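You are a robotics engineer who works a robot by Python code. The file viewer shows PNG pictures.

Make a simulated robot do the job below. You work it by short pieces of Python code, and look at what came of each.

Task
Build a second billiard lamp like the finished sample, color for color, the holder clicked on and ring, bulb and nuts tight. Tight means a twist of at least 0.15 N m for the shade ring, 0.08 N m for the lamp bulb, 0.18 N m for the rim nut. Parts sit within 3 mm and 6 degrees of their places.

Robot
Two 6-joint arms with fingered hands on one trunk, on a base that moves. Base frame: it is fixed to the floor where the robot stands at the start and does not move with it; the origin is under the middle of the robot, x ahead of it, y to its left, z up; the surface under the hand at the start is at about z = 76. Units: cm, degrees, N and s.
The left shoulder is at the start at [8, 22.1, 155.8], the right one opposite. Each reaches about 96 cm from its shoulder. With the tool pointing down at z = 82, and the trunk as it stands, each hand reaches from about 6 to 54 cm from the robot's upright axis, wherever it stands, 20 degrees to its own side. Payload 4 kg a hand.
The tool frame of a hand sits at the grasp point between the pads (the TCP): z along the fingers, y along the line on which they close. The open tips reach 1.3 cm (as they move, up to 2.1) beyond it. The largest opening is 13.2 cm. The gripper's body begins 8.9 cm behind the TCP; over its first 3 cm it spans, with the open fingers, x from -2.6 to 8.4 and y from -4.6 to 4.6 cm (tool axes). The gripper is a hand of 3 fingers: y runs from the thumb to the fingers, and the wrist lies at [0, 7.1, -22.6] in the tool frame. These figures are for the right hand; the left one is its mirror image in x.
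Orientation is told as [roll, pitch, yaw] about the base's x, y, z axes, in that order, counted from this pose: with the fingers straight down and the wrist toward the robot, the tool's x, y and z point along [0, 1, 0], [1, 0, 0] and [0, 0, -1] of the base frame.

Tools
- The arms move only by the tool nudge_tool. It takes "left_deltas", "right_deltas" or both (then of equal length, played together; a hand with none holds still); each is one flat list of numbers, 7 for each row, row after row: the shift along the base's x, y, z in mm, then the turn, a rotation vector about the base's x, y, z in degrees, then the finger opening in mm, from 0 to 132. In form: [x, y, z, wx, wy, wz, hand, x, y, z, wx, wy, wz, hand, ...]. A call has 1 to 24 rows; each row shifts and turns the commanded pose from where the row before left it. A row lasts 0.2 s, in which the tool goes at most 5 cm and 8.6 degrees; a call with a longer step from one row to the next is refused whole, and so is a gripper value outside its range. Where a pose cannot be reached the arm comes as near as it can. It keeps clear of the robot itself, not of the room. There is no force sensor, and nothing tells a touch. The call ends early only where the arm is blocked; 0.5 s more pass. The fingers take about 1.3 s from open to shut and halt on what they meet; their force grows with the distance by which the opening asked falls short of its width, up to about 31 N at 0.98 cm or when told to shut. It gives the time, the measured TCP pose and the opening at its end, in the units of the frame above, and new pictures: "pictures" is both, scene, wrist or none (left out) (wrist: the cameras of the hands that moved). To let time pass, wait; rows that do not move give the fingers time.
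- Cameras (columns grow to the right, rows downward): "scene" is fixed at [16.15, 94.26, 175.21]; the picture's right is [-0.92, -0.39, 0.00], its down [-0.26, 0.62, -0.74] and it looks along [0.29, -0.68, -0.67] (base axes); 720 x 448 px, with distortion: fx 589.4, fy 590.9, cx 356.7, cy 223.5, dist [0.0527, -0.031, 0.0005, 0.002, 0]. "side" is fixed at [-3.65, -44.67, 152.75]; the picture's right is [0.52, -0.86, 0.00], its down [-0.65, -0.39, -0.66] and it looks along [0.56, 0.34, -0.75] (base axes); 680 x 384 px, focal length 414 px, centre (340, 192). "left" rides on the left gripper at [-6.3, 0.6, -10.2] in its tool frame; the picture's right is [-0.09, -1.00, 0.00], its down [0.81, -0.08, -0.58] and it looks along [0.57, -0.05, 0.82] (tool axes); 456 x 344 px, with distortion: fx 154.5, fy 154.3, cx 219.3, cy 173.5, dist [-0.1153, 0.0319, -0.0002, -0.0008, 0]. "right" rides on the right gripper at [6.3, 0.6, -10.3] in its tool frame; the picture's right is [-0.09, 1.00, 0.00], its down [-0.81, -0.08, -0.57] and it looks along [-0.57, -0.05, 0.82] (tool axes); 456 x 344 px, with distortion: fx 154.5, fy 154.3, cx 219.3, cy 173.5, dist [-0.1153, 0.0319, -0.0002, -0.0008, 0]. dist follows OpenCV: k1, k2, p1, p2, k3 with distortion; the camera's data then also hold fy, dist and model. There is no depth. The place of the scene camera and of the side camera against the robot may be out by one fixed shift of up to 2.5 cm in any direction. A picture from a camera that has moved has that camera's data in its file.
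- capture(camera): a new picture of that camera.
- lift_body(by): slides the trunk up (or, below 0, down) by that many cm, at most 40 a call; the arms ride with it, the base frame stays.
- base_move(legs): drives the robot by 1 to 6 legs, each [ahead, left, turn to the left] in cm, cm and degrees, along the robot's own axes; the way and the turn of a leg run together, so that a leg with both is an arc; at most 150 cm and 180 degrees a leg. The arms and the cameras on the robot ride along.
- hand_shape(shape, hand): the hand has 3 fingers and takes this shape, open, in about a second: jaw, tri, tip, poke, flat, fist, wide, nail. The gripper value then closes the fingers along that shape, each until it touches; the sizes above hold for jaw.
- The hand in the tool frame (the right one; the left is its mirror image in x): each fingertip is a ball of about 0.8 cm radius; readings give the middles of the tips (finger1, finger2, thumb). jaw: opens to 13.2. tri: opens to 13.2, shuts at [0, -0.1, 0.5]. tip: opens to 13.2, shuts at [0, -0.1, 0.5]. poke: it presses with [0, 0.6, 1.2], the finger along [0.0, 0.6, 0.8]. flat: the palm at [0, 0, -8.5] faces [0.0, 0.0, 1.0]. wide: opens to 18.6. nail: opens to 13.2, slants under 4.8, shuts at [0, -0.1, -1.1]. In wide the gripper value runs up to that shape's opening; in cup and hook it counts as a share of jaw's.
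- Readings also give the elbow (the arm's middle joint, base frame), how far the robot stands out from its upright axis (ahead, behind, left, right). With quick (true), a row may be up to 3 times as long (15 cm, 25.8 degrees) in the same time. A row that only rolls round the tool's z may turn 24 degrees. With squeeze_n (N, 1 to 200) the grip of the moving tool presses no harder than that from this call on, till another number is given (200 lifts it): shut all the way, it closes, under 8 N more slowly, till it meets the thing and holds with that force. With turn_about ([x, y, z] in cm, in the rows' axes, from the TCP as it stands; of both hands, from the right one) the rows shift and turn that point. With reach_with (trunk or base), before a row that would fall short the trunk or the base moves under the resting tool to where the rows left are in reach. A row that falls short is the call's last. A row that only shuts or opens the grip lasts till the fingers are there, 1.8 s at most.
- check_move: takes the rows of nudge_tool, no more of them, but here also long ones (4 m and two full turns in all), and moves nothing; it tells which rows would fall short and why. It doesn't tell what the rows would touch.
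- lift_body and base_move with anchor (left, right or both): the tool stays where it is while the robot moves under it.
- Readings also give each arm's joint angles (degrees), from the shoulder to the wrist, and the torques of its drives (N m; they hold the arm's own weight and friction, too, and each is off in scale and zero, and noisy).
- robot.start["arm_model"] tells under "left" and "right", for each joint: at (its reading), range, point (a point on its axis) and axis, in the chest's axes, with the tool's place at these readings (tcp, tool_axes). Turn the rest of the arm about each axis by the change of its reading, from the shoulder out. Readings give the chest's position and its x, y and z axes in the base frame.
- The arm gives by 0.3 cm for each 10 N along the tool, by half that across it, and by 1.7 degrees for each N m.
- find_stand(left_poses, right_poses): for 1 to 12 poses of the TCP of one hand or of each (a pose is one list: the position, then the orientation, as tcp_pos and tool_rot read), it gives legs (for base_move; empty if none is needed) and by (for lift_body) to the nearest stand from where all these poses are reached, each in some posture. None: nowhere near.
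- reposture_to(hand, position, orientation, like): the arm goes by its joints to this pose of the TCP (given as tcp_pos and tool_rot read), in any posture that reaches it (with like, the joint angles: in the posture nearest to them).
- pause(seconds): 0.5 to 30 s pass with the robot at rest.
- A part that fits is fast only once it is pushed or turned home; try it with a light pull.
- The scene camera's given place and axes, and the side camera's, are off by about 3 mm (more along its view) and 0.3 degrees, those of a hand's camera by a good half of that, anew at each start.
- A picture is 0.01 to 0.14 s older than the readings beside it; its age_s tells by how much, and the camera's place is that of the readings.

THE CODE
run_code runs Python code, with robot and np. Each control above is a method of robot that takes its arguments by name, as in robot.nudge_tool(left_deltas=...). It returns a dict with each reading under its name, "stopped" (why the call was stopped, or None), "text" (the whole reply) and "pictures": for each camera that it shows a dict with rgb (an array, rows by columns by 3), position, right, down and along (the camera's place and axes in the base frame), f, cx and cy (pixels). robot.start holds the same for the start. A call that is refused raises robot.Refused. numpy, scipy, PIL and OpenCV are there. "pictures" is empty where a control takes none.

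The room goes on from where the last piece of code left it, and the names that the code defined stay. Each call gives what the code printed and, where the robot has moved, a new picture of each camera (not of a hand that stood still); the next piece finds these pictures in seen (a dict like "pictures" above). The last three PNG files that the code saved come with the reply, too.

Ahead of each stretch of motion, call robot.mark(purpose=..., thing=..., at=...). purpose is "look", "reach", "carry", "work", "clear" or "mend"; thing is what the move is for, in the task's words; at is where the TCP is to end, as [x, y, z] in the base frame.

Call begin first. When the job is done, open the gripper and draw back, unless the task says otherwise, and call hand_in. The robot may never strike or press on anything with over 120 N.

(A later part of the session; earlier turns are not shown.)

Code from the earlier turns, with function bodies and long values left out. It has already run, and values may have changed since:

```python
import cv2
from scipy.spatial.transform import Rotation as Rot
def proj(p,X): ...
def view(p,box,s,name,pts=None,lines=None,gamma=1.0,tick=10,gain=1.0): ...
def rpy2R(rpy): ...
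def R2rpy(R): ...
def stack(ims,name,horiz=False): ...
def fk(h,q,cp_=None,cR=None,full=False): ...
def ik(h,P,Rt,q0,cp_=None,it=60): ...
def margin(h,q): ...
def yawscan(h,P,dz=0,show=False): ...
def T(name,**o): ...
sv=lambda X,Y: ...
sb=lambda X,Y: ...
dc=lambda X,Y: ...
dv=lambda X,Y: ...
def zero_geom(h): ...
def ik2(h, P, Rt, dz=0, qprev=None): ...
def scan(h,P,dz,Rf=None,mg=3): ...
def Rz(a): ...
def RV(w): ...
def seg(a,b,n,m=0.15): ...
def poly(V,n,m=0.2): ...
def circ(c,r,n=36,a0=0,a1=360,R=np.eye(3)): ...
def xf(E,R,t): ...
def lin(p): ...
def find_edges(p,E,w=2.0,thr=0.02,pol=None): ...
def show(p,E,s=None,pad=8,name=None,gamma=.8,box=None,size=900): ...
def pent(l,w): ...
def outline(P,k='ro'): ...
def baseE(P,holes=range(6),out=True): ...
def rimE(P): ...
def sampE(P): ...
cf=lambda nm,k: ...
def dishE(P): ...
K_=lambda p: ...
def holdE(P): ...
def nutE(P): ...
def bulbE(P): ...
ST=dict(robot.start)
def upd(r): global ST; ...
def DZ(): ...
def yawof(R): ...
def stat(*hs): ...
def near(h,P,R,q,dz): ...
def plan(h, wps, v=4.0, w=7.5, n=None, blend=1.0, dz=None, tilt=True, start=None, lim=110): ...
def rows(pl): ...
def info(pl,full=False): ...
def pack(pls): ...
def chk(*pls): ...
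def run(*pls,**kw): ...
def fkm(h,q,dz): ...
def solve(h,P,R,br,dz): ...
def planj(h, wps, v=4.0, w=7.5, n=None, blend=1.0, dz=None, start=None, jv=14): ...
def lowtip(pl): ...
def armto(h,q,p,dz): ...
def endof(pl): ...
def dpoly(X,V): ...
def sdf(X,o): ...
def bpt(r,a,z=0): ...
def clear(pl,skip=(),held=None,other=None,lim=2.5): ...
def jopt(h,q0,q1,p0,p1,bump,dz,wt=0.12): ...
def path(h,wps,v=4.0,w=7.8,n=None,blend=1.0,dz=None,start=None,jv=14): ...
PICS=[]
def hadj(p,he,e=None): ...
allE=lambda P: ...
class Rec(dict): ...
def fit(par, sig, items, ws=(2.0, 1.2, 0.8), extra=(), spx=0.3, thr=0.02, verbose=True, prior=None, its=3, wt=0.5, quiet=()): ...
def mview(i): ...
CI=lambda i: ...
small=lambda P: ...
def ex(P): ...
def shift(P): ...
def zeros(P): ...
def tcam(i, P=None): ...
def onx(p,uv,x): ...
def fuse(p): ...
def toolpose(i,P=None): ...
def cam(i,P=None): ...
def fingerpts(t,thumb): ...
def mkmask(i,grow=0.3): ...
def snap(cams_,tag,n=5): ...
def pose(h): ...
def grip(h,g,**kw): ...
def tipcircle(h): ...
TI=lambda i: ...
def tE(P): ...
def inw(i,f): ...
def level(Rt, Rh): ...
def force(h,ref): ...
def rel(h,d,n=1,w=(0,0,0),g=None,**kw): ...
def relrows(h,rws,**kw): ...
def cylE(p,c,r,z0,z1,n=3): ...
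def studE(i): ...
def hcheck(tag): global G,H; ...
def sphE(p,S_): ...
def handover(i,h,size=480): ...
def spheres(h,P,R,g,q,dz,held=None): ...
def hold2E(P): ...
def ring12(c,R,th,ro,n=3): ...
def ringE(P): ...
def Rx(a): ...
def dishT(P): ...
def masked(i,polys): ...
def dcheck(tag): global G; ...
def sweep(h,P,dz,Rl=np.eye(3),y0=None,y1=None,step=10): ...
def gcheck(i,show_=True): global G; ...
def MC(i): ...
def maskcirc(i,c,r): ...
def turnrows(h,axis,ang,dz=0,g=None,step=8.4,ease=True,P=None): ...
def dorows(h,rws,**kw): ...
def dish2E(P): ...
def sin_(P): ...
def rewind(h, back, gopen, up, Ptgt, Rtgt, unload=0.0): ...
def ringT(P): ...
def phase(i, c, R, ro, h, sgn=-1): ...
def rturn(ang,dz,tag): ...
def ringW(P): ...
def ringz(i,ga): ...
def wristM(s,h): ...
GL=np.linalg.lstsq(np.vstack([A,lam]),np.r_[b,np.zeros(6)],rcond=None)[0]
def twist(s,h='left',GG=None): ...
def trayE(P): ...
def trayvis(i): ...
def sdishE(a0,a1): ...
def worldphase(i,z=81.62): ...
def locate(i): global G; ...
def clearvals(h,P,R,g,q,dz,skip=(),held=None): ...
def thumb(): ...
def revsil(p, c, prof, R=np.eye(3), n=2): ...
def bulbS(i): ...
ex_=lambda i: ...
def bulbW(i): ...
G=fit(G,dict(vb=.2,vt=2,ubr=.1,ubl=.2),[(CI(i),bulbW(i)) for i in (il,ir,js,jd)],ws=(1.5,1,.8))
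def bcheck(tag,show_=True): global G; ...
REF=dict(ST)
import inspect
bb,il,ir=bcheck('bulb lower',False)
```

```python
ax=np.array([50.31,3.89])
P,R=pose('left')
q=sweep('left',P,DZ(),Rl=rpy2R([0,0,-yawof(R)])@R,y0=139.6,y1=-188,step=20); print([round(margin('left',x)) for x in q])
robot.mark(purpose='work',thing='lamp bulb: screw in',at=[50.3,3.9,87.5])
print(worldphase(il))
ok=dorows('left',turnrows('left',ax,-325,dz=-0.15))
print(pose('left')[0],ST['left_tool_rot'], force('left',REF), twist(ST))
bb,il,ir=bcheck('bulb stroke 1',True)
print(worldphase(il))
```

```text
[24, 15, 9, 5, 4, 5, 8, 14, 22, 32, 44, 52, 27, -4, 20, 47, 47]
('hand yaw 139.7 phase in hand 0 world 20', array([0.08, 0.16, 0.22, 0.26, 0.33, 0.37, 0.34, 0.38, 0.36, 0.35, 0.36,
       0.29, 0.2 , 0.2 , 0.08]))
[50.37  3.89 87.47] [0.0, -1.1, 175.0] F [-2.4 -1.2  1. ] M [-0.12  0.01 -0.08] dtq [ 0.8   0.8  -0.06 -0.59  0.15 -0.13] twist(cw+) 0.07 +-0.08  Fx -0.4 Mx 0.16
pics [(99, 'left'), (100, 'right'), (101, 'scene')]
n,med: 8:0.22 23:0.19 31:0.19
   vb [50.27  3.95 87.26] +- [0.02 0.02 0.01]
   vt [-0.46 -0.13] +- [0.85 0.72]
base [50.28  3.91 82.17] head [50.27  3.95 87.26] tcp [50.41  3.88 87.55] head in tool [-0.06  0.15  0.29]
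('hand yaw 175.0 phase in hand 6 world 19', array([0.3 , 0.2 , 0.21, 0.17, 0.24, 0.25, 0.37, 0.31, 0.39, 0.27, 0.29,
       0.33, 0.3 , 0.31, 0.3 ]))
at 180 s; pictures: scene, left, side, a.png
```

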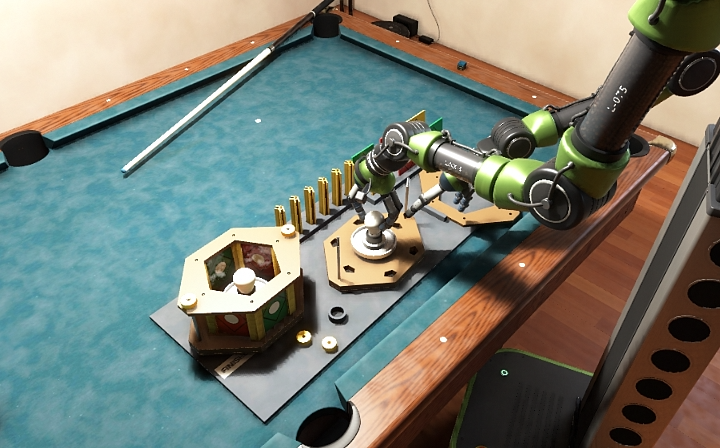

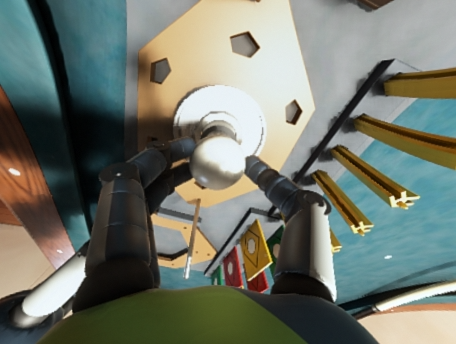

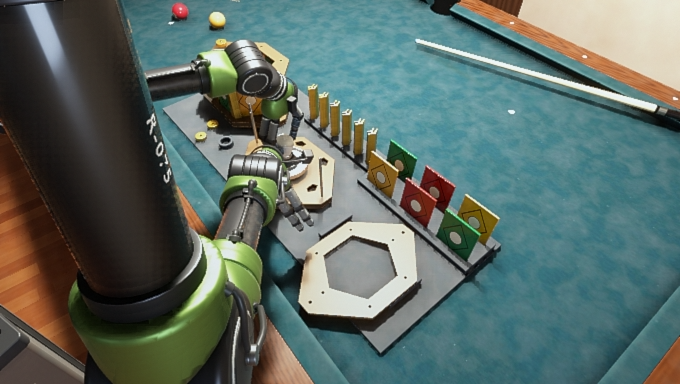

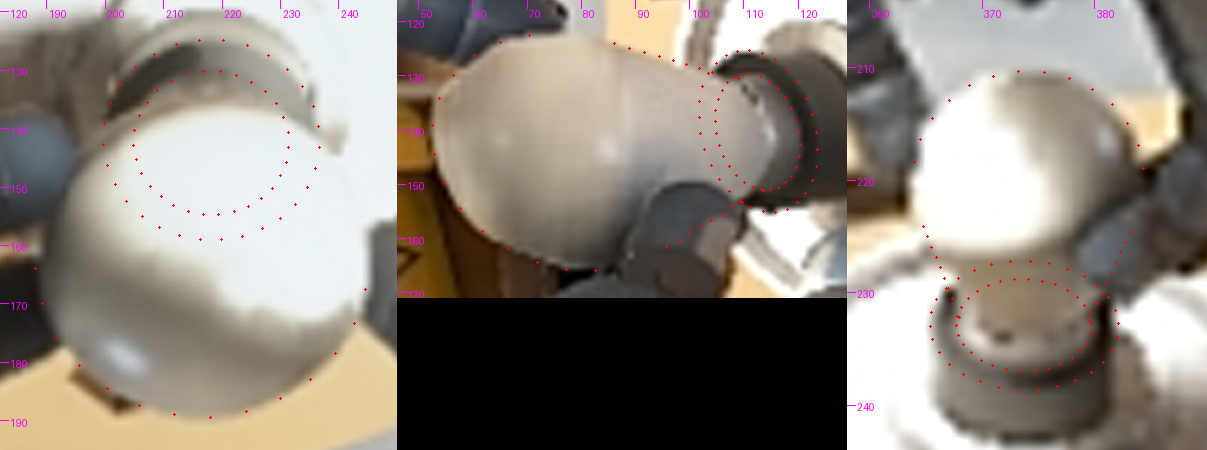

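```python
def bulbpose(yaw,zh):
    R=rpy2R([0,0,yaw])@Rx(-1.1); return np.r_[ax,zh]-R@np.array([-0.04,0.14,0.27]),R
P,R=pose('left'); print(R2rpy(R), R2rpy(bulbpose(175,87.26)[1]), bulbpose(175,87.26)[0])
Pt,Rt=bulbpose(143,87.26)
# room to the waiting right hand while winding back
s2,n2=spheres('right',*pose('right'),132,np.array(ST['right_joint angles']),DZ()); m=9
for y in range(-185,145,10):
    Pq,Rq=bulbpose(y,86.6); s,nm=spheres('left',Pq,Rq,54,solve('left',Pq,Rq,0,DZ()),DZ()); d=np.linalg.norm(s[:,None,:3]-s2[None,:,:3],axis=2)-s[:,None,3]-s2[None,:,3]; m=min(m,d.min())
print('gap',m)
for z in (87.26,86.9,86.55):
    print([round(margin('left',solve('left',*bulbpose(y,z),0,DZ()))) for y in (146,143,100,80,60,40,-100,-120,-140,-185,-190,-195)])
print(ST["left joints allow a turn about the tool's z of"])
```

```text
[ 1.37018869e-01 -1.08641085e+00  1.75019734e+02] [  0.   -1.1 175. ] [50.45111891  3.8375009  87.5272626 ]
gap 1.2444753959813724
[10, 14, 48, 36, 25, 16, 22, 32, 44, 21, 14, 6]
[10, 15, 48, 36, 26, 17, 22, 33, 44, 22, 14, 6]
[10, 15, 49, 37, 26, 17, 23, 33, 45, 22, 14, 6]
[10.0, -330.0]
at 180 s; pictures: none, as the robot has not moved
```

```python
robot.mark(purpose='work',thing='lamp bulb: screw in (wind back, grip, turn)',at=[50.3,3.9,87.2])
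def rewind0(h,back,gopen,Ptgt,Rtgt):
    P,R=pose(h); z=-R[:,2]; n=int(np.ceil(back/22+1)); wts=np.ones(n); wts[0]=wts[-1]=.5
    rws=[[0,0,0,0,0,0,gopen]]
    for w_ in wts: rws.append([0,0,0]+list(z*back*w_/wts.sum())+[gopen])
    R1=RV(z*back)@R; dw=np.degrees(Rot.from_matrix(Rtgt@R1.T).as_rotvec()); d=(Ptgt-P)*10
    rws.append(list(d)+list(dw)+[gopen]); return rws
Pt,Rt=bulbpose(147,87.26)
rws=rewind0('left',332,54,Pt,Rt); print(np.round(rws[-1],1))
dorows('left',rws); print(pose('left')[0]-Pt,ST['left_tool_rot'])
grip('left',0,squeeze_n=6); REF2=dict(ST); LASTB=pose('left')
ok=dorows('left',turnrows('left',ax,-338,dz=-0.36))
print(pose('left')[0],ST['left_tool_rot'], force('left',REF2), twist(ST))
bb,il,ir=bcheck('bulb stroke 2',True)
print(worldphase(il))
```

```text
[-0.  -1.  -0.2  0.6 -0.2 -0.  54. ]
[ 0.11004623 -0.03739473  0.0627374 ] [-0.1, -1.2, 146.9]
  left width 3.76 tips [[-1.19, 2.68, 0.5], [1.14, 2.59, 0.47], [-0.04, -2.74, 0.38]] tcp [50.47, 3.78, 87.56] [-0.3, -1.3, 146.8]
[50.4   3.83 87.24] [-0.3, -1.1, 169.1] F [-2.3 -1.3  4.2] M [-0.07 -0.01 -0.17] dtq [ 0.93 -0.75 -1.32 -0.47 -0.05 -0.05] twist(cw+) -0.08 +-0.09  Fx -1.7 Mx 0.20
pics [(102, 'left'), (103, 'right'), (104, 'scene')]
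n,med: 9:0.36 20:0.18 28:0.26
   vb [50.32  3.95 86.93] +- [0.02 0.02 0.01]
   vt [-0.66  0.11] +- [1.02 1.01]
base [50.31  3.89 81.84] head [50.32  3.95 86.93] tcp [50.44  3.85 87.21] head in tool [-0.08  0.13  0.28]
('hand yaw 169.1 phase in hand 0 world 19', array([0.2 , 0.21, 0.24, 0.28, 0.29, 0.36, 0.33, 0.33, 0.31, 0.31, 0.31,
       0.33, 0.25, 0.31, 0.25]))
at 196 s; pictures: scene, left, side, a.png
```

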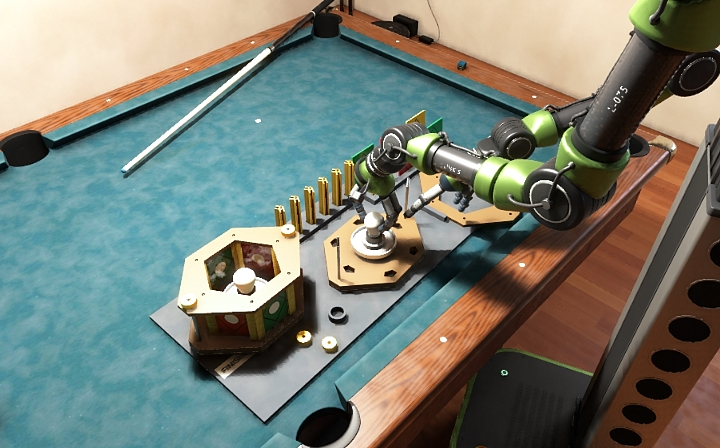

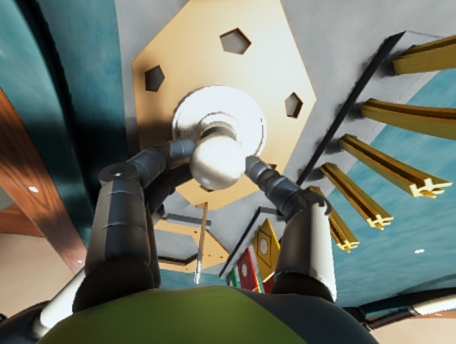

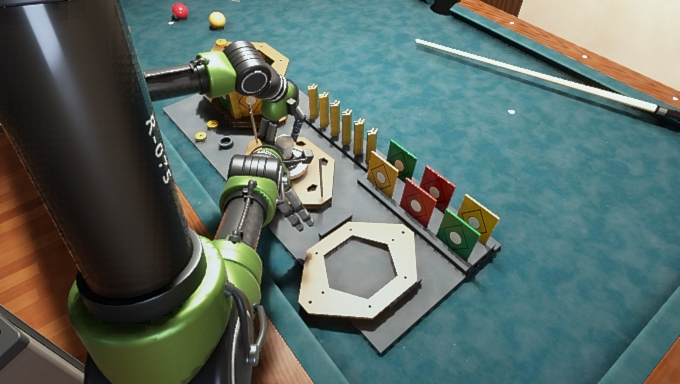

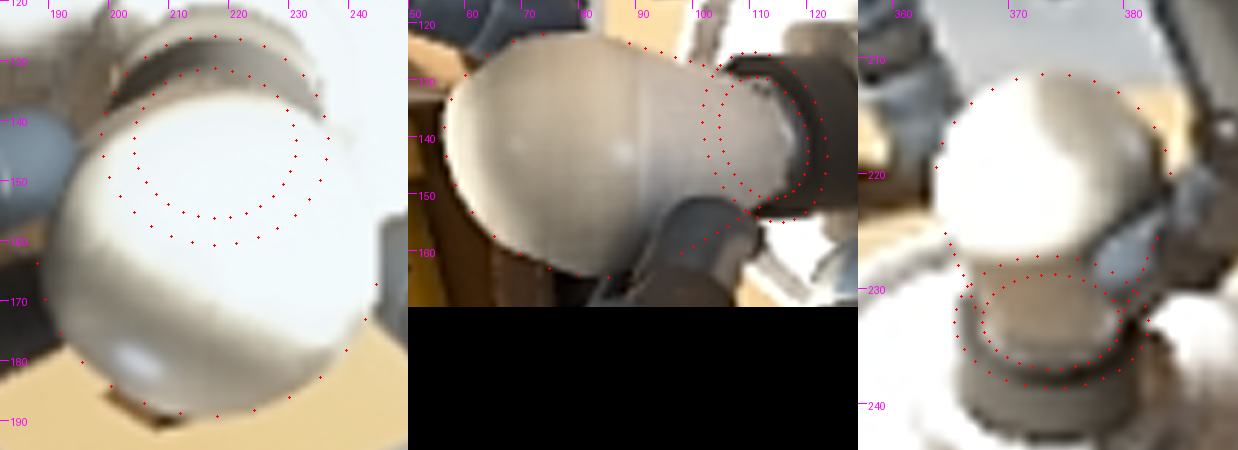

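```python
Pt,Rt=bulbpose(147,86.93)
rws=rewind0('left',338,54,Pt,Rt); print(np.round(rws[-1],1))
dorows('left',rws); print(pose('left')[0]-Pt,ST['left_tool_rot'])
grip('left',0,squeeze_n=5); REF2=dict(ST); LASTB=pose('left')
ok=dorows('left',turnrows('left',ax,-338,dz=-0.32))
print(pose('left')[0],ST['left_tool_rot'], force('left',REF2), twist(ST))
bb,il,ir=bcheck('bulb stroke 3',True)
print(worldphase(il))
```

```text
[-0.3 -0.7 -0.1  0.2 -0.2 -0.1 54. ]
[ 0.05004623  0.01260527 -0.1572626 ] [0.1, -1.1, 146.8]
  left width 3.73 tips [[-1.23, 2.8, 0.62], [1.21, 2.87, 0.55], [0.01, -2.73, 0.34]] tcp [50.41, 3.83, 87.12] [0.0, -1.2, 146.7]
[50.48  3.84 86.58] [-0.1, -1.1, 169.1] F [-0.6 -0.1  0.3] M [-0.09  0.11 -0.13] dtq [-0.02  0.09  0.14 -0.26  0.1   0.02] twist(cw+) -0.10 +-0.09  Fx 0.2 Mx 0.15
pics [(105, 'left'), (106, 'right'), (107, 'scene')]
n,med: 10:0.17 21:0.30 27:0.38
   vb [50.3   3.84 86.6 ] +- [0.02 0.02 0.01]
   vt [-1.06 -0.94] +- [1.09 1.  ]
base [50.38  3.75 81.51] head [50.3   3.84 86.6 ] tcp [50.46  3.84 86.72] head in tool [0.02 0.15 0.12]
('hand yaw 169.2 phase in hand 2 world 17', array([0.28, 0.25, 0.33, 0.31, 0.33, 0.33, 0.34, 0.35, 0.3 , 0.36, 0.32,
       0.38, 0.36, 0.32, 0.28]))
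at 212 s; pictures: scene, left, side, a.png
```

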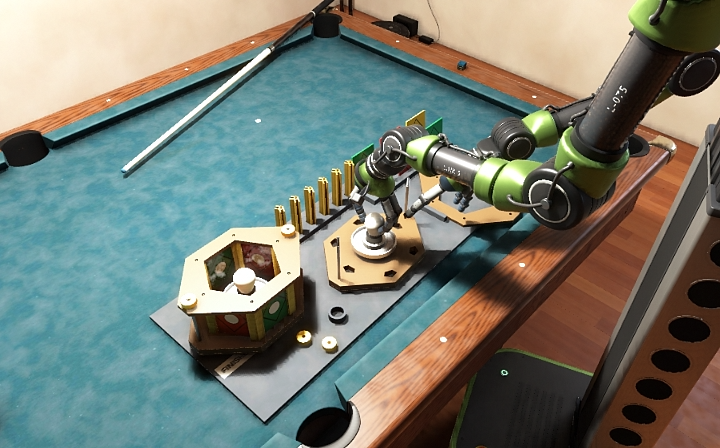

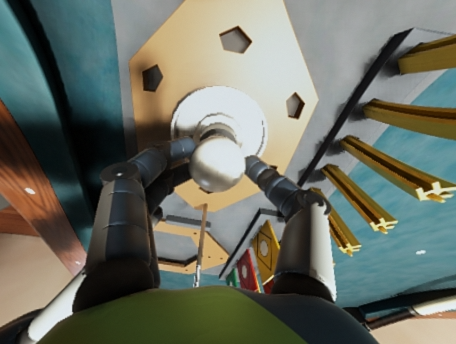

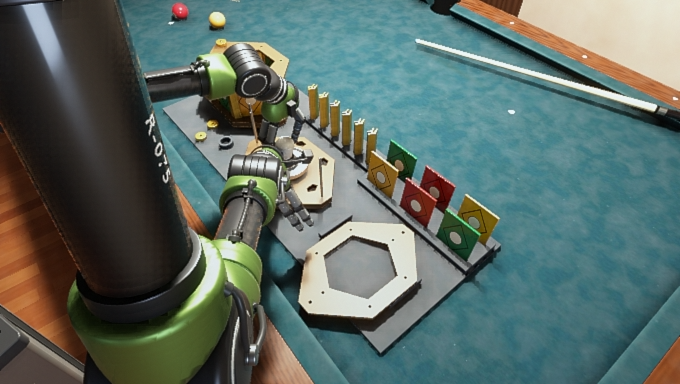

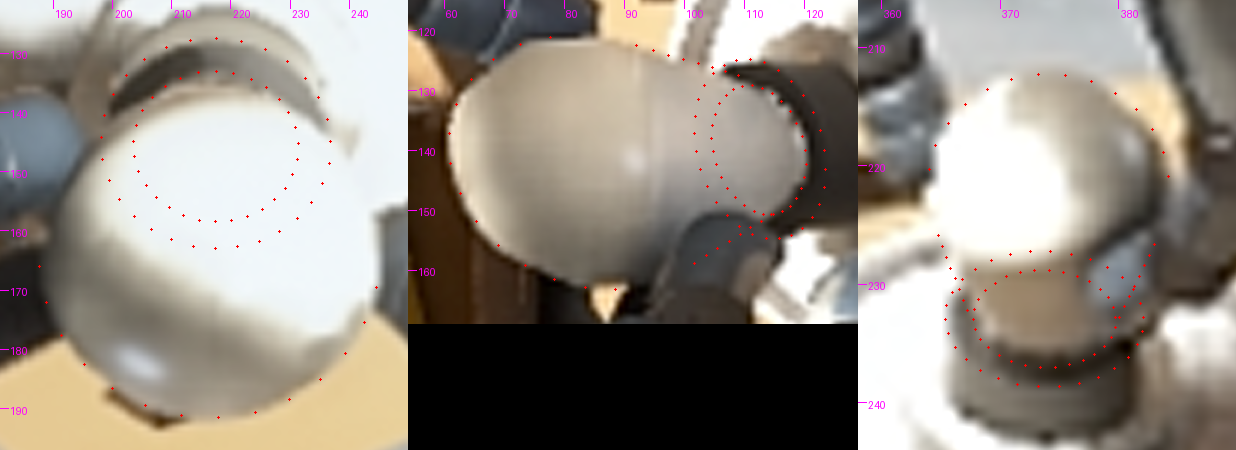

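```python
TH=np.array([0,-7.5,.42]); C=G['bc']
def thumbpose(dirn,r,z,yaw=None,a=13,b=20):
    yaw=dirn+12 if yaw is None else yaw
    R=rpy2R([0,0,yaw])@Rx(a)@RV([0,b,0]); T=np.r_[C[:2],z]+Rz(dirn)@[r,0,0]; return T-R@TH,R
print(thumb(), pose('right'))
def gap(Pr,Rr_,ys,g=38):
    qr=solve('right',Pr,Rr_,0,DZ()); s2,n2=spheres('right',Pr,Rr_,132,qr,DZ()); out=[]
    for y in ys:
        Pq,Rq=bulbpose(y,86.58); s,nm=spheres('left',Pq,Rq,g,solve('left',Pq,Rq,0,DZ()),DZ()); d=np.linalg.norm(s[:,None,:3]-s2[None,:,:3],axis=2)-s[:,None,3]-s2[None,:,3]; out.append(round(d.min(),1))
    # to the bulb and holder
    r=np.linalg.norm(s2[:,:2]-C[:2],axis=1); prof=[(1.89,z) for z in np.arange(81.7,83.3,.1)]+[(1.375+(2.25-1.375)*f,83.2+3*f) for f in np.linspace(0,1,12)]+[(2.25*np.cos(t),86.58+1.88*np.sin(t)) for t in np.linspace(0,1.5,8)]
    db=min((np.hypot(r-a,s2[:,2]-b)-s2[:,3]).min() for a,b in prof)
    cv,_=clearvals('right',Pr,Rr_,132,qr,DZ(),skip=('holder','dish','ring2'))
    return out,round(db,2),round(margin('right',qr)),{k:round(v,1) for k,v in cv.items() if v<1.5}
ys=list(range(150,-195,-15)); print(ys)
for dirn,yaw,r in ((-139,-127,3.0),(-139,-127,2.85),(-150,-138,2.9),(-160,-148,2.9)):
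    Pr,Rr_=thumbpose(dirn,r,81.62+np.sqrt(.64-(r-2.66)**2),yaw); print(dirn,yaw,r,Pr.round(2),gap(Pr,Rr_,ys))
```

```text
(array([43.81, -0.32, 87.82]), 7.72) (array([39.24678901, -6.09956498, 86.47629733]), array([[ 0.70304564, -0.58714845,  0.40122752],
       [-0.62776705, -0.77748489, -0.03775954],
       [ 0.33411879, -0.22533074, -0.91519981]]))
[150, 135, 120, 105, 90, 75, 60, 45, 30, 15, 0, -15, -30, -45, -60, -75, -90, -105, -120, -135, -150, -165, -180]
-139 -127 3.0 [43.46 -3.92 81.04] ([np.float64(1.5), np.float64(2.2), np.float64(2.8), np.float64(2.9), np.float64(2.3), np.float64(1.6), np.float64(1.1), np.float64(0.6), np.float64(0.5), np.float64(0.7), np.float64(1.3), np.float64(2.0), np.float64(2.6), np.float64(3.2), np.float64(2.6), np.float64(2.0), np.float64(1.4), np.float64(0.8), np.float64(0.6), np.float64(0.7), np.float64(1.0), np.float64(0.6), np.float64(0.6)], np.float64(0.34), 35, {'tray': 0.9})
-139 -127 2.85 [43.58 -3.82 81.09] ([np.float64(1.4), np.float64(2.1), np.float64(2.7), np.float64(2.8), np.float64(2.1), np.float64(1.5), np.float64(0.9), np.float64(0.5), np.float64(0.3), np.float64(0.6), np.float64(1.1), np.float64(1.8), np.float64(2.5), np.float64(3.1), np.float64(2.5), np.float64(1.9), np.float64(1.3), np.float64(0.7), np.float64(0.4), np.float64(0.5), np.float64(0.8), np.float64(0.4), np.float64(0.4)], np.float64(0.19), 34, {'tray': 1.0})
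-150 -138 2.9 [42.19 -2.43 81.08] ([np.float64(0.9), np.float64(1.6), np.float64(2.3), np.float64(2.9), np.float64(2.6), np.float64(2.0), np.float64(1.4), np.float64(0.8), np.float64(0.4), np.float64(0.4), np.float64(0.8), np.float64(1.4), np.float64(2.0), np.float64(2.7), np.float64(3.0), np.float64(2.3), np.float64(1.7), np.float64(1.1), np.float64(0.6), np.float64(0.4), np.float64(0.6), np.float64(0.7), np.float64(0.4)], np.float64(0.24), 33, {'tray': 0.9})
-160 -148 2.9 [41.22 -0.92 81.08] ([np.float64(0.6), np.float64(1.1), np.float64(1.8), np.float64(2.5), np.float64(3.1), np.float64(2.4), np.float64(1.8), np.float64(1.2), np.float64(0.7), np.float64(0.4), np.float64(0.5), np.float64(1.0), np.float64(1.6), np.float64(2.3), np.float64(2.9), np.float64(2.8), np.float64(2.1), np.float64(1.5), np.float64(0.9), np.float64(0.5), np.float64(0.5), np.float64(0.8), np.float64(0.6)], np.float64(0.24), 51, {'tray': 0.9})
at 212 s; pictures: none, as the robot has not moved
```

```python
ys=list(range(150,20,-15)); print(ys)
for a in (9,7,5):
    Pr,Rr_=thumbpose(-139,2.95,81.62+np.sqrt(.64-(2.95-2.66)**2),-127,a=a); g_=gap(Pr,Rr_,ys); print(a,Pr.round(2),[float(x) for x in g_[0]],g_[1:], [float(x) for x in gap(Pr,Rr_,ys,54)[0]])
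Pr,Rr_=thumbpose(-139,2.95,82.37,-127,a=7)
Pm,Rm_=thumbpose(-139,4.2,83.6,-127,a=8)
Pe,Re_=thumbpose(-139,2.95,82.75,-127,a=7)
plr=path('right',[(Pm,Rm_,132),(Pe,Re_,132,'c',1.0)],v=2.5); info(plr); clear(plr,skip=('holder','ring2'))
```

```text
[150, 135, 120, 105, 90, 75, 60, 45, 30]
9 [43.46 -3.95 81.58] [1.2, 1.9, 2.6, 2.8, 2.1, 1.5, 0.9, 0.4, 0.2] (np.float64(0.29), 22, {}) [1.4, 2.3, 3.2, 3.1, 2.4, 1.5, 0.6, -0.1, -0.4]
7 [43.44 -3.96 81.84] [1.1, 1.8, 2.5, 2.7, 2.1, 1.5, 0.8, 0.3, 0.0] (np.float64(0.29), 19, {}) [1.3, 2.2, 3.1, 3.1, 2.3, 1.5, 0.6, -0.2, -0.6]
5 [43.43 -3.98 82.11] [1.0, 1.7, 2.4, 2.7, 2.1, 1.4, 0.7, 0.2, -0.2] (np.float64(0.3), 17, {}) [1.2, 2.1, 3.0, 3.1, 2.3, 1.4, 0.5, -0.3, -0.7]
right 6 rows; max step 19.7 mm 2.0 deg min margin 19 max dq 5 end q [-33. -10.   0.  79.   1. -19. 153.] max tilt 24
  clear right {'other': (1.1, 'finger/finger', 6), 'dish': (0.5, 'finger', 6), 'rodR': (2.1, 'cam', 6)}
at 212 s; pictures: none, as the robot has not moved
```

```python
robot.mark(purpose='work',thing='lamp bulb: wind back for the last tightening',at=[50.4,3.8,86.85])
Pt,Rt=bulbpose(147,86.58)
rws=rewind0('left',338,54,Pt,Rt); print(np.round(rws[-1],1))
dorows('left',rws); print(pose('left')[0]-Pt,ST['left_tool_rot'])
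grip('left',0,squeeze_n=5.5); REF2=dict(ST); LASTB=pose('left'); print(twist(ST))
robot.mark(purpose='reach',thing='shade ring: steady the holder with the thumb',at=[float(x) for x in Pe])
plr=path('right',[(Pm,Rm_,132),(Pe,Re_,132,'c',1.0)],v=2.5); clear(plr,skip=('holder','ring2'))
run(plr); print(thumb()); REFR=dict(ST)
i1,i2,i3=snap(['left','right','scene'],'thumb over ring')
locate(i2); print(thumb())
```

```text
[-0.5 -0.6  1.3  0.4 -0.1 -0.2 54. ]
[ 0.05004623 -0.11739473  0.0827374 ] [0.0, -1.1, 147.2]
  left width 3.91 tips [[-1.18, 2.64, 0.48], [1.25, 2.75, 0.51], [-0.02, -2.81, 0.42]] tcp [50.4, 3.63, 86.71] [0.0, -1.2, 147.0]
twist(cw+) 0.05 +-0.09  Fx 0.0 Mx -0.02
  clear right {'other': (1.0, 'finger/finger', 6), 'dish': (0.5, 'finger', 6), 'rodR': (2.1, 'cam', 6)}
  right at [43.49 -3.87 82.31] [19.6, 7.0, -127.1] err [0.05 0.09 0.08] [ 0.2  0.3 -0.1] w 13.17
(array([48.16,  1.94, 82.87]), 2.88)
pics [(108, 'left'), (109, 'right'), (110, 'scene')]
(array([48.13,  1.98, 82.82]), 2.87)
at 220 s; pictures: scene, right, left, side
```

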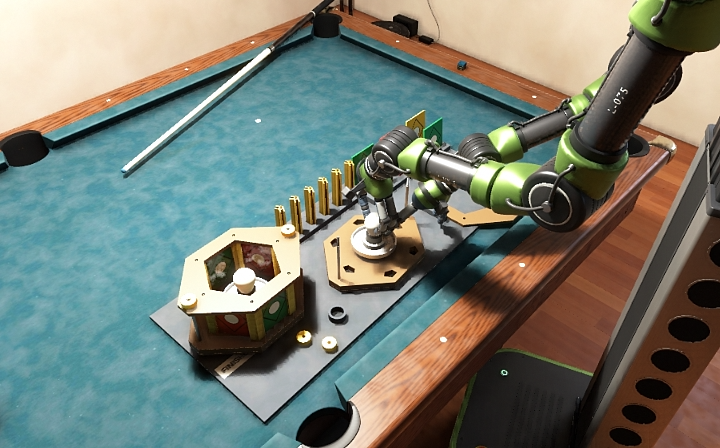

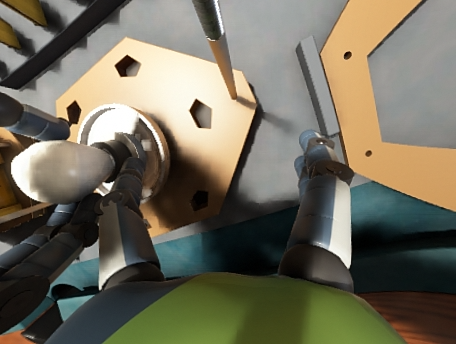

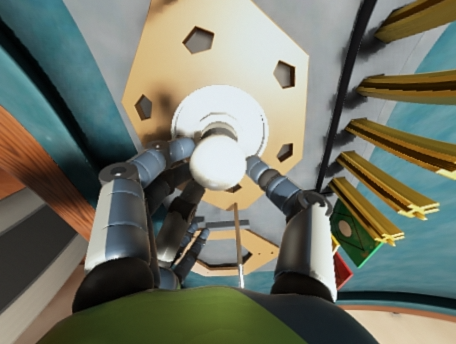

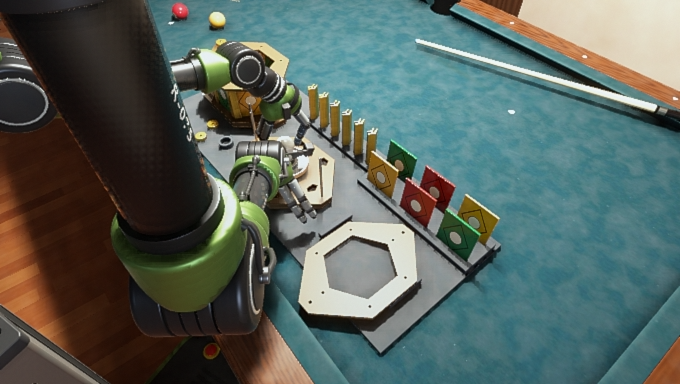

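```python
robot.mark(purpose='work',thing='shade ring: steady the holder with the thumb',at=[43.45,-3.9,81.2])
rel('right',[-0.03,-0.03,-1.1],4)
print(thumb(),ST['right_fingertips'],force('right',REFR))
```

```text
(array([48.06,  1.93, 82.3 ]), 2.95) [[1.19, 7.38, 0.47], [-1.15, 7.39, 0.52], [-0.05, -7.48, 0.43]] F [-6.6 -5.1 17.9] M [ 0.19 -0.21 -0.29] dtq [-0.6  -0.79 -4.63  0.66 -0.88  0.15]
at 221 s; pictures: scene, right, side
```

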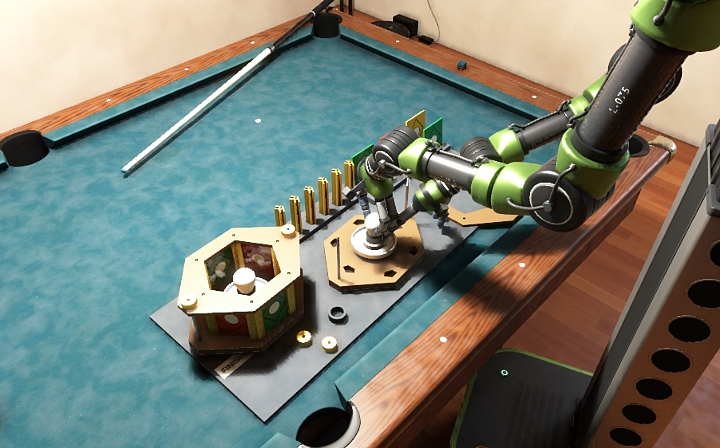

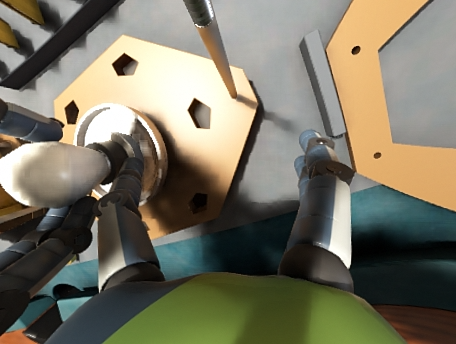

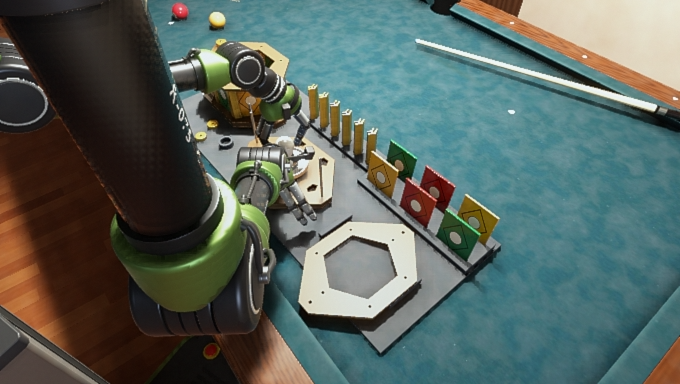

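```python
robot.mark(purpose='work',thing='lamp bulb: tighten',at=[50.4,3.8,86.75])
i1,i2=snap(['left','right'],'before bulb tighten'); locate(i1); locate(i2); print(worldphase(i1)[0], twist(ST))
dorows('left',turnrows('left',ax,-43,dz=-0.03))
print(pose('left')[0],ST['left_tool_rot'],ST['left_fingertips'], twist(ST)); print(thumb(),force('right',REFR))
j1,j2=snap(['left','right'],'bulb tighten 1'); locate(j1); locate(j2); print(worldphase(j1)[0])
stack([show(cam(i),hold2E(G),size=500,pad=45) for i in (i2,j2)],'a.png',True)
```

```text
pics [(111, 'left'), (112, 'right')]
hand yaw 147.0 phase in hand 8 world 19 twist(cw+) 0.14 +-0.09  Fx 1.9 Mx 0.15
[50.19  3.74 86.73] [0.1, -1.2, 103.9] [[-1.19, 2.91, 0.43], [1.19, 2.62, 0.52], [-0.02, -2.81, 0.42]] twist(cw+) 0.06 +-0.06  Fx -0.5 Mx 0.01
(array([48.11,  1.97, 82.02]), 2.89) F [-8.3 -4.8 19.8] M [ 0.31 -0.26 -0.15] dtq [-0.4  -0.4  -5.15  0.33 -1.03  0.15]
pics [(113, 'left'), (114, 'right')]
hand yaw 103.9 phase in hand 26 world 18
at 223 s; pictures: scene, left, side, a.png
```

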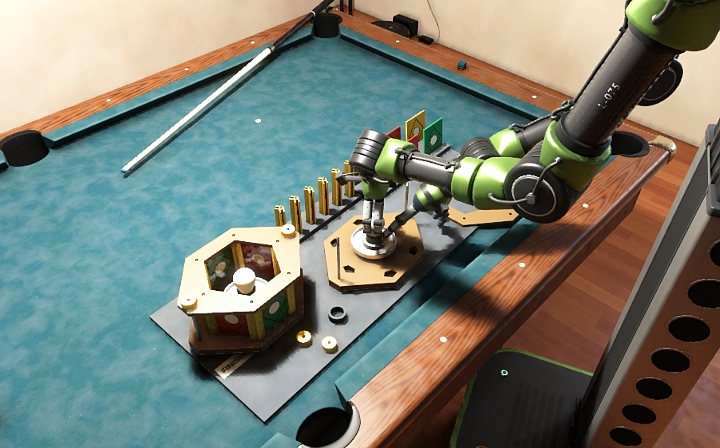

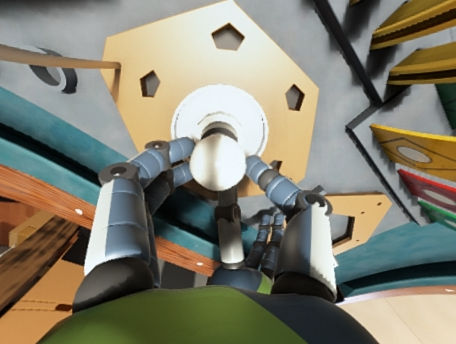

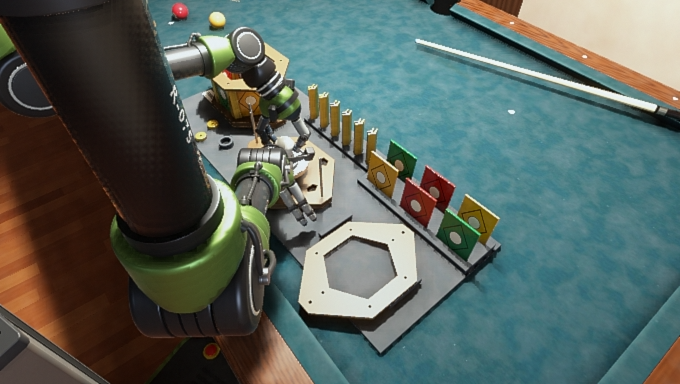

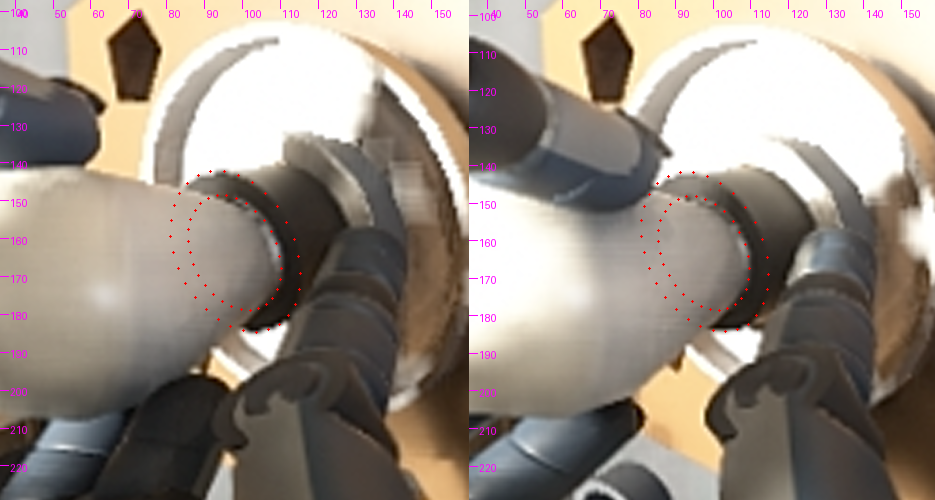

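```python
dorows('left',turnrows('left',ax,-41,dz=-0.02))
print(pose('left')[0],ST['left_tool_rot'],ST['left_fingertips'], twist(ST)); print(thumb(),force('right',REFR))
k1,k2=snap(['left','right'],'bulb tighten 2'); locate(k1); locate(k2); print(worldphase(k1)[0])
stack([view(PICS[i],(0,130,140,220),7,None,gamma=.9) for i in (i2,j2,k2)],'a.png',False)
```

```text
[50.06  3.73 86.8 ] [0.1, -1.2, 63.2] [[-1.19, 2.71, 0.58], [1.2, 2.51, 0.5], [-0.02, -2.81, 0.42]] twist(cw+) 0.05 +-0.06  Fx -0.4 Mx 0.26
(array([48.02,  2.05, 82.27]), 2.91) F [-6.6 -2.5 15.6] M [ 0.31 -0.35 -0.18] dtq [ 0.25 -0.72 -4.39  0.17 -1.14  0.01]
pics [(115, 'left'), (116, 'right')]
hand yaw 63.2 phase in hand 18 world 15
at 225 s; pictures: scene, left, side, a.png
```

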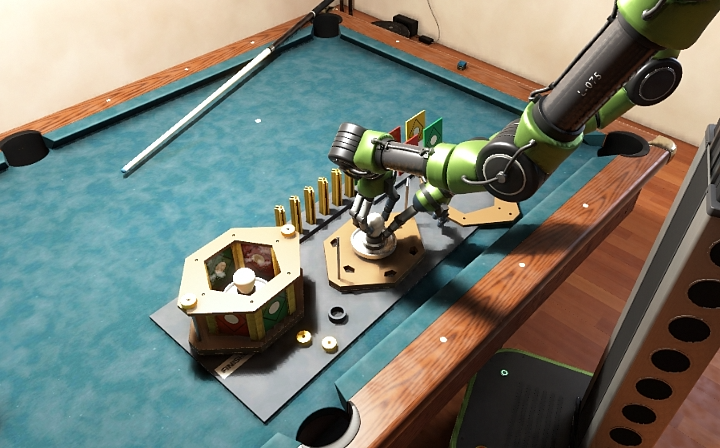

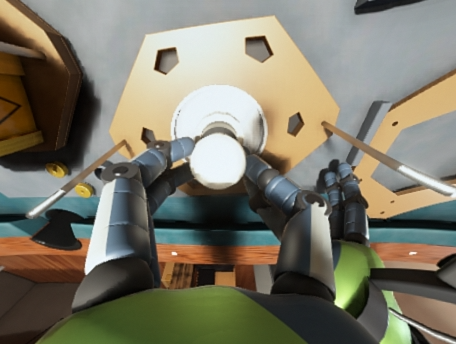

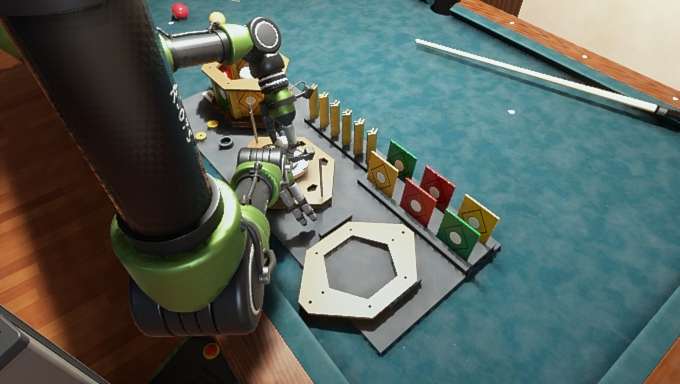

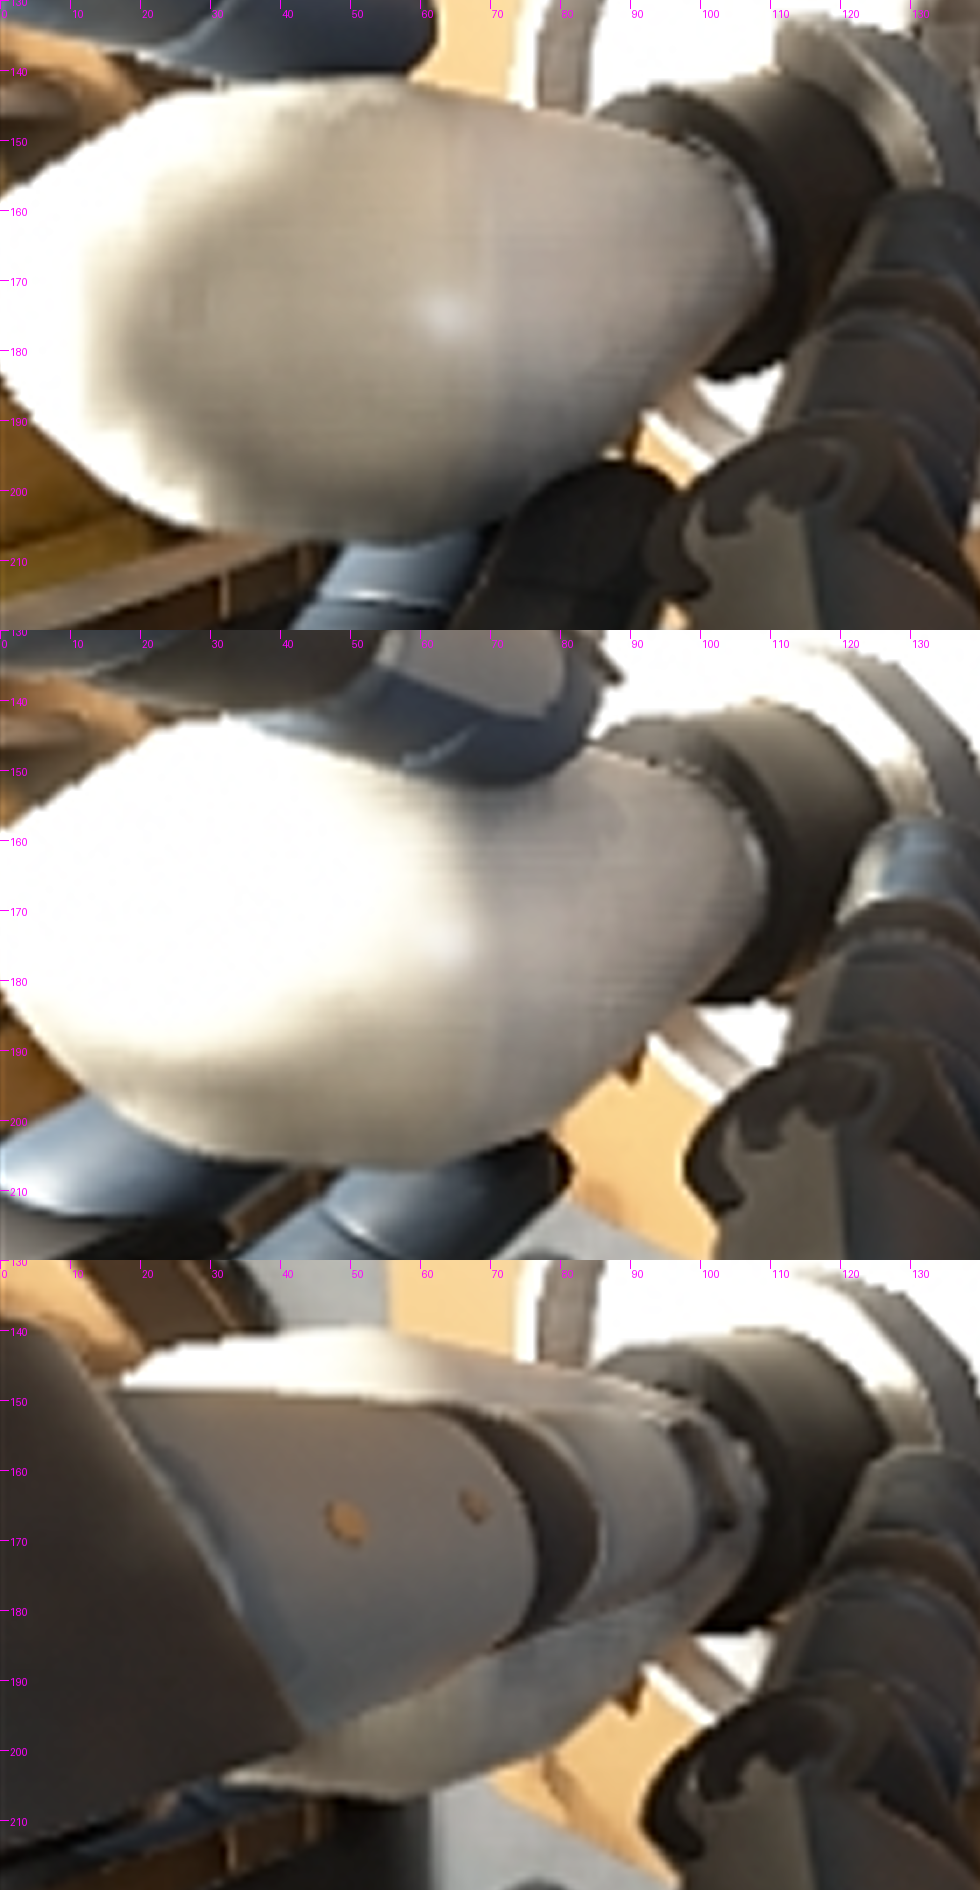

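```python
# precise relative pose of the right camera from static scene edges
res={}
for i in (i2,j2,k2):
    mc=masked(i,[proj(cam(i),circ(np.r_[G['bc'][:2],81.3],5.6,40)[:,:3])])
    Q=fit(G,{'e%d'%i:[.2,.2,.2,.6,.6,.6]},[(mc,baseE),(mc,rimE)],prior=zeros(G),verbose=False)
    P,R=toolpose(i,Q); res[i]=(P,R,Q); T=P+R@TH
    print(i,'thumb',T.round(3),'ang %.1f r %.2f'%(np.degrees(np.arctan2(T[1]-C[1],T[0]-C[0])),np.linalg.norm(T[:2]-C[:2])),R2rpy(R).round(2), PICS[i]['st']['right_joint torques'],PICS[i]['st']['right_fingertips'][2])
for i in (99,102,105,108,111,113,115): print(i,PICS[i]['tag'],PICS[i]['st']['left_joint torques'],twist(PICS[i]['st']),PICS[i]['st']['left_tool_rot'])
# optical flow of static things between the right pictures
def shift(a,b,box):
    x0,y0,x1,y1=box; A=cv2.cvtColor(PICS[a]['rgb'].astype(np.uint8),cv2.COLOR_RGB2GRAY).astype(np.float32); B=cv2.cvtColor(PICS[b]['rgb'].astype(np.uint8),cv2.COLOR_RGB2GRAY).astype(np.float32)
    m=np.zeros(A.shape,np.uint8); m[y0:y1,x0:x1]=1
    W=np.eye(2,3,dtype=np.float32); W[:,2]=[x0,y0]
    cc,W=cv2.findTransformECC(A[y0:y1,x0:x1],B,W,cv2.MOTION_TRANSLATION,(3,100,1e-5),None,1); return (W[:,2]-[x0,y0]).round(2),round(cc,3)
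for box in ((105,50,145,82),(180,92,220,135),(340,30,380,65),(220,70,262,115),(0,150,25,205)):
    try: print(box,shift(i2,j2,box),shift(i2,k2,box))
    except Exception as e: print(box,'err')
```

```text
112 thumb [48.079  2.045 82.246] ang -140.5 r 2.87 [  20.15    8.1  -127.1 ] [-0.48, 4.22, -0.54, 5.65, 0.63, -0.18, 0.1] [-0.05, -7.48, 0.43]
114 thumb [48.026  2.017 82.268] ang -140.8 r 2.93 [  19.98    8.5  -127.13] [-0.28, 4.61, -0.5, 5.13, 0.3, -0.33, 0.1] [0.01, -7.45, 0.53]
116 thumb [48.037  2.083 82.222] ang -141.7 r 2.88 [  20.01    8.42 -127.07] [0.37, 4.29, -0.42, 5.89, 0.14, -0.44, -0.04] [-0.07, -7.53, 0.27]
99 bulb stroke 1 [1.12, 10.63, 1.94, 9.23, -0.34, 0.61, -0.06] twist(cw+) 0.07 +-0.08  Fx -0.4 Mx 0.16 [0.0, -1.1, 175.0]
102 bulb stroke 2 [0.95, 9.98, 1.91, 7.92, -0.54, 0.55, -0.06] twist(cw+) -0.08 +-0.09  Fx -1.7 Mx 0.20 [-0.3, -1.1, 169.1]
105 bulb stroke 3 [0.15, 11.52, 1.7, 8.63, -0.14, 0.64, 0.12] twist(cw+) -0.10 +-0.09  Fx 0.2 Mx 0.15 [-0.1, -1.1, 169.1]
108 thumb over ring [0.28, 10.74, 1.64, 9.29, 0.0, 0.51, 0.02] twist(cw+) -0.01 +-0.09  Fx -0.2 Mx -0.03 [0.0, -1.2, 147.0]
111 before bulb tighten [0.09, 11.65, 1.73, 8.99, 0.46, 0.53, 0.1] twist(cw+) 0.14 +-0.09  Fx 1.9 Mx 0.15 [0.0, -1.3, 147.0]
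113 bulb tighten 1 [0.82, 13.55, 1.74, 8.72, 0.28, 0.31, -0.07] twist(cw+) 0.06 +-0.06  Fx -0.5 Mx 0.01 [0.1, -1.2, 103.9]
115 bulb tighten 2 [-0.2, 15.08, 1.93, 7.64, 0.65, -0.04, -0.05] twist(cw+) 0.05 +-0.06  Fx -0.4 Mx 0.26 [0.1, -1.2, 63.2]
(105, 50, 145, 82) (array([-0.3 , -0.28]), 0.998) (array([-0.16, -0.96]), 0.999)
(180, 92, 220, 135) (array([-0.65, -0.7 ]), 0.876) (array([-0.04, -0.72]), 0.997)
(340, 30, 380, 65) (array([ 0.99, -1.54]), 0.988) (array([ 2.06, -1.92]), 0.987)
(220, 70, 262, 115) (array([-0.6 , -0.61]), 0.987) (array([ 0.27, -0.97]), 0.993)
(0, 150, 25, 205) (array([ 1.57, -0.64]), 0.795) (array([-1.65, -1.16]), 0.225)
at 225 s; pictures: none, as the robot has not moved
```

```python
for k in range(3):
    r=robot.capture(camera='left'); print([k_ for k_ in r.keys() if k_!='text'][:30] if k==0 else '', r.get('left_joint torques'), r.get('clock'))
print(r['text'][:600])
print(GL)
```

```text
['stopped', 'taken', 'pictures'] None None
 None None
 None None
taken
[-0.00322458 -0.44210277  0.00847404 -0.03824287  0.10069197  0.02934262]
at 225 s; pictures: none, as the robot has not moved
```

```python
robot.mark(purpose='work',thing='lamp bulb: tighten',at=[50.1,3.75,86.75])
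rws=[[0,0,0,0,0,0,0]]+turnrows('left',ax,-12,step=4.1,ease=False)
dorows('left',rws,squeeze_n=8)
print(pose('left')[0],ST['left_tool_rot'],ST['left_fingertips'],ST['left_joint torques'], twist(ST)); print(thumb(),force('right',REFR))
m1,m2=snap(['left','right'],'bulb tighten 3'); locate(m1); print(worldphase(m1)[0])
i=m2; mc=masked(i,[proj(cam(i),circ(np.r_[G['bc'][:2],81.3],5.6,40)[:,:3])])
Q=fit(G,{'e%d'%i:[.2,.2,.2,.6,.6,.6]},[(mc,baseE),(mc,rimE)],prior=zeros(G),verbose=False)
P,R=toolpose(i,Q); res[i]=(P,R,Q); T=P+R@TH
print(i,'thumb',T.round(3),'ang %.1f r %.2f'%(np.degrees(np.arctan2(T[1]-C[1],T[0]-C[0])),np.linalg.norm(T[:2]-C[:2])),R2rpy(R).round(2), PICS[i]['st']['right_joint torques'])
for box in ((105,50,145,82),(180,92,220,135),(340,30,380,65),(220,70,262,115)): print(box,shift(i2,k2,box),shift(i2,m2,box))
```

```text
[50.07  3.78 86.78] [0.1, -1.1, 51.3] [[-1.17, 2.62, 0.54], [1.2, 2.51, 0.5], [-0.02, -2.81, 0.42]] [1.8, 16.35, 1.75, 8.17, -0.08, 0.03, -0.13] twist(cw+) 0.19 +-0.06  Fx -0.2 Mx -0.45
(array([48.02,  1.98, 82.13]), 2.96) F [-7.1 -1.9 16.2] M [ 0.28 -0.36 -0.08] dtq [ 0.55 -0.84 -4.6   0.09 -1.16  0.06]
pics [(117, 'left'), (118, 'right')]
hand yaw 51.4 phase in hand 2 world 19
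118 thumb [48.021  2.107 82.219] ang -142.2 r 2.87 [  20.07    8.41 -127.  ] [0.67, 4.17, -1.02, 5.68, 0.06, -0.46, 0.01]
(105, 50, 145, 82) (array([-0.16, -0.96]), 0.999) (array([-0.01, -1.3 ]), 0.999)
(180, 92, 220, 135) (array([-0.04, -0.72]), 0.997) (array([ 0.17, -0.91]), 0.958)
(340, 30, 380, 65) (array([ 2.06, -1.92]), 0.987) (array([ 2.36, -1.99]), 0.982)
(220, 70, 262, 115) (array([ 0.27, -0.97]), 0.993) (array([ 0.45, -1.15]), 0.993)
at 228 s; pictures: scene, left, side
```

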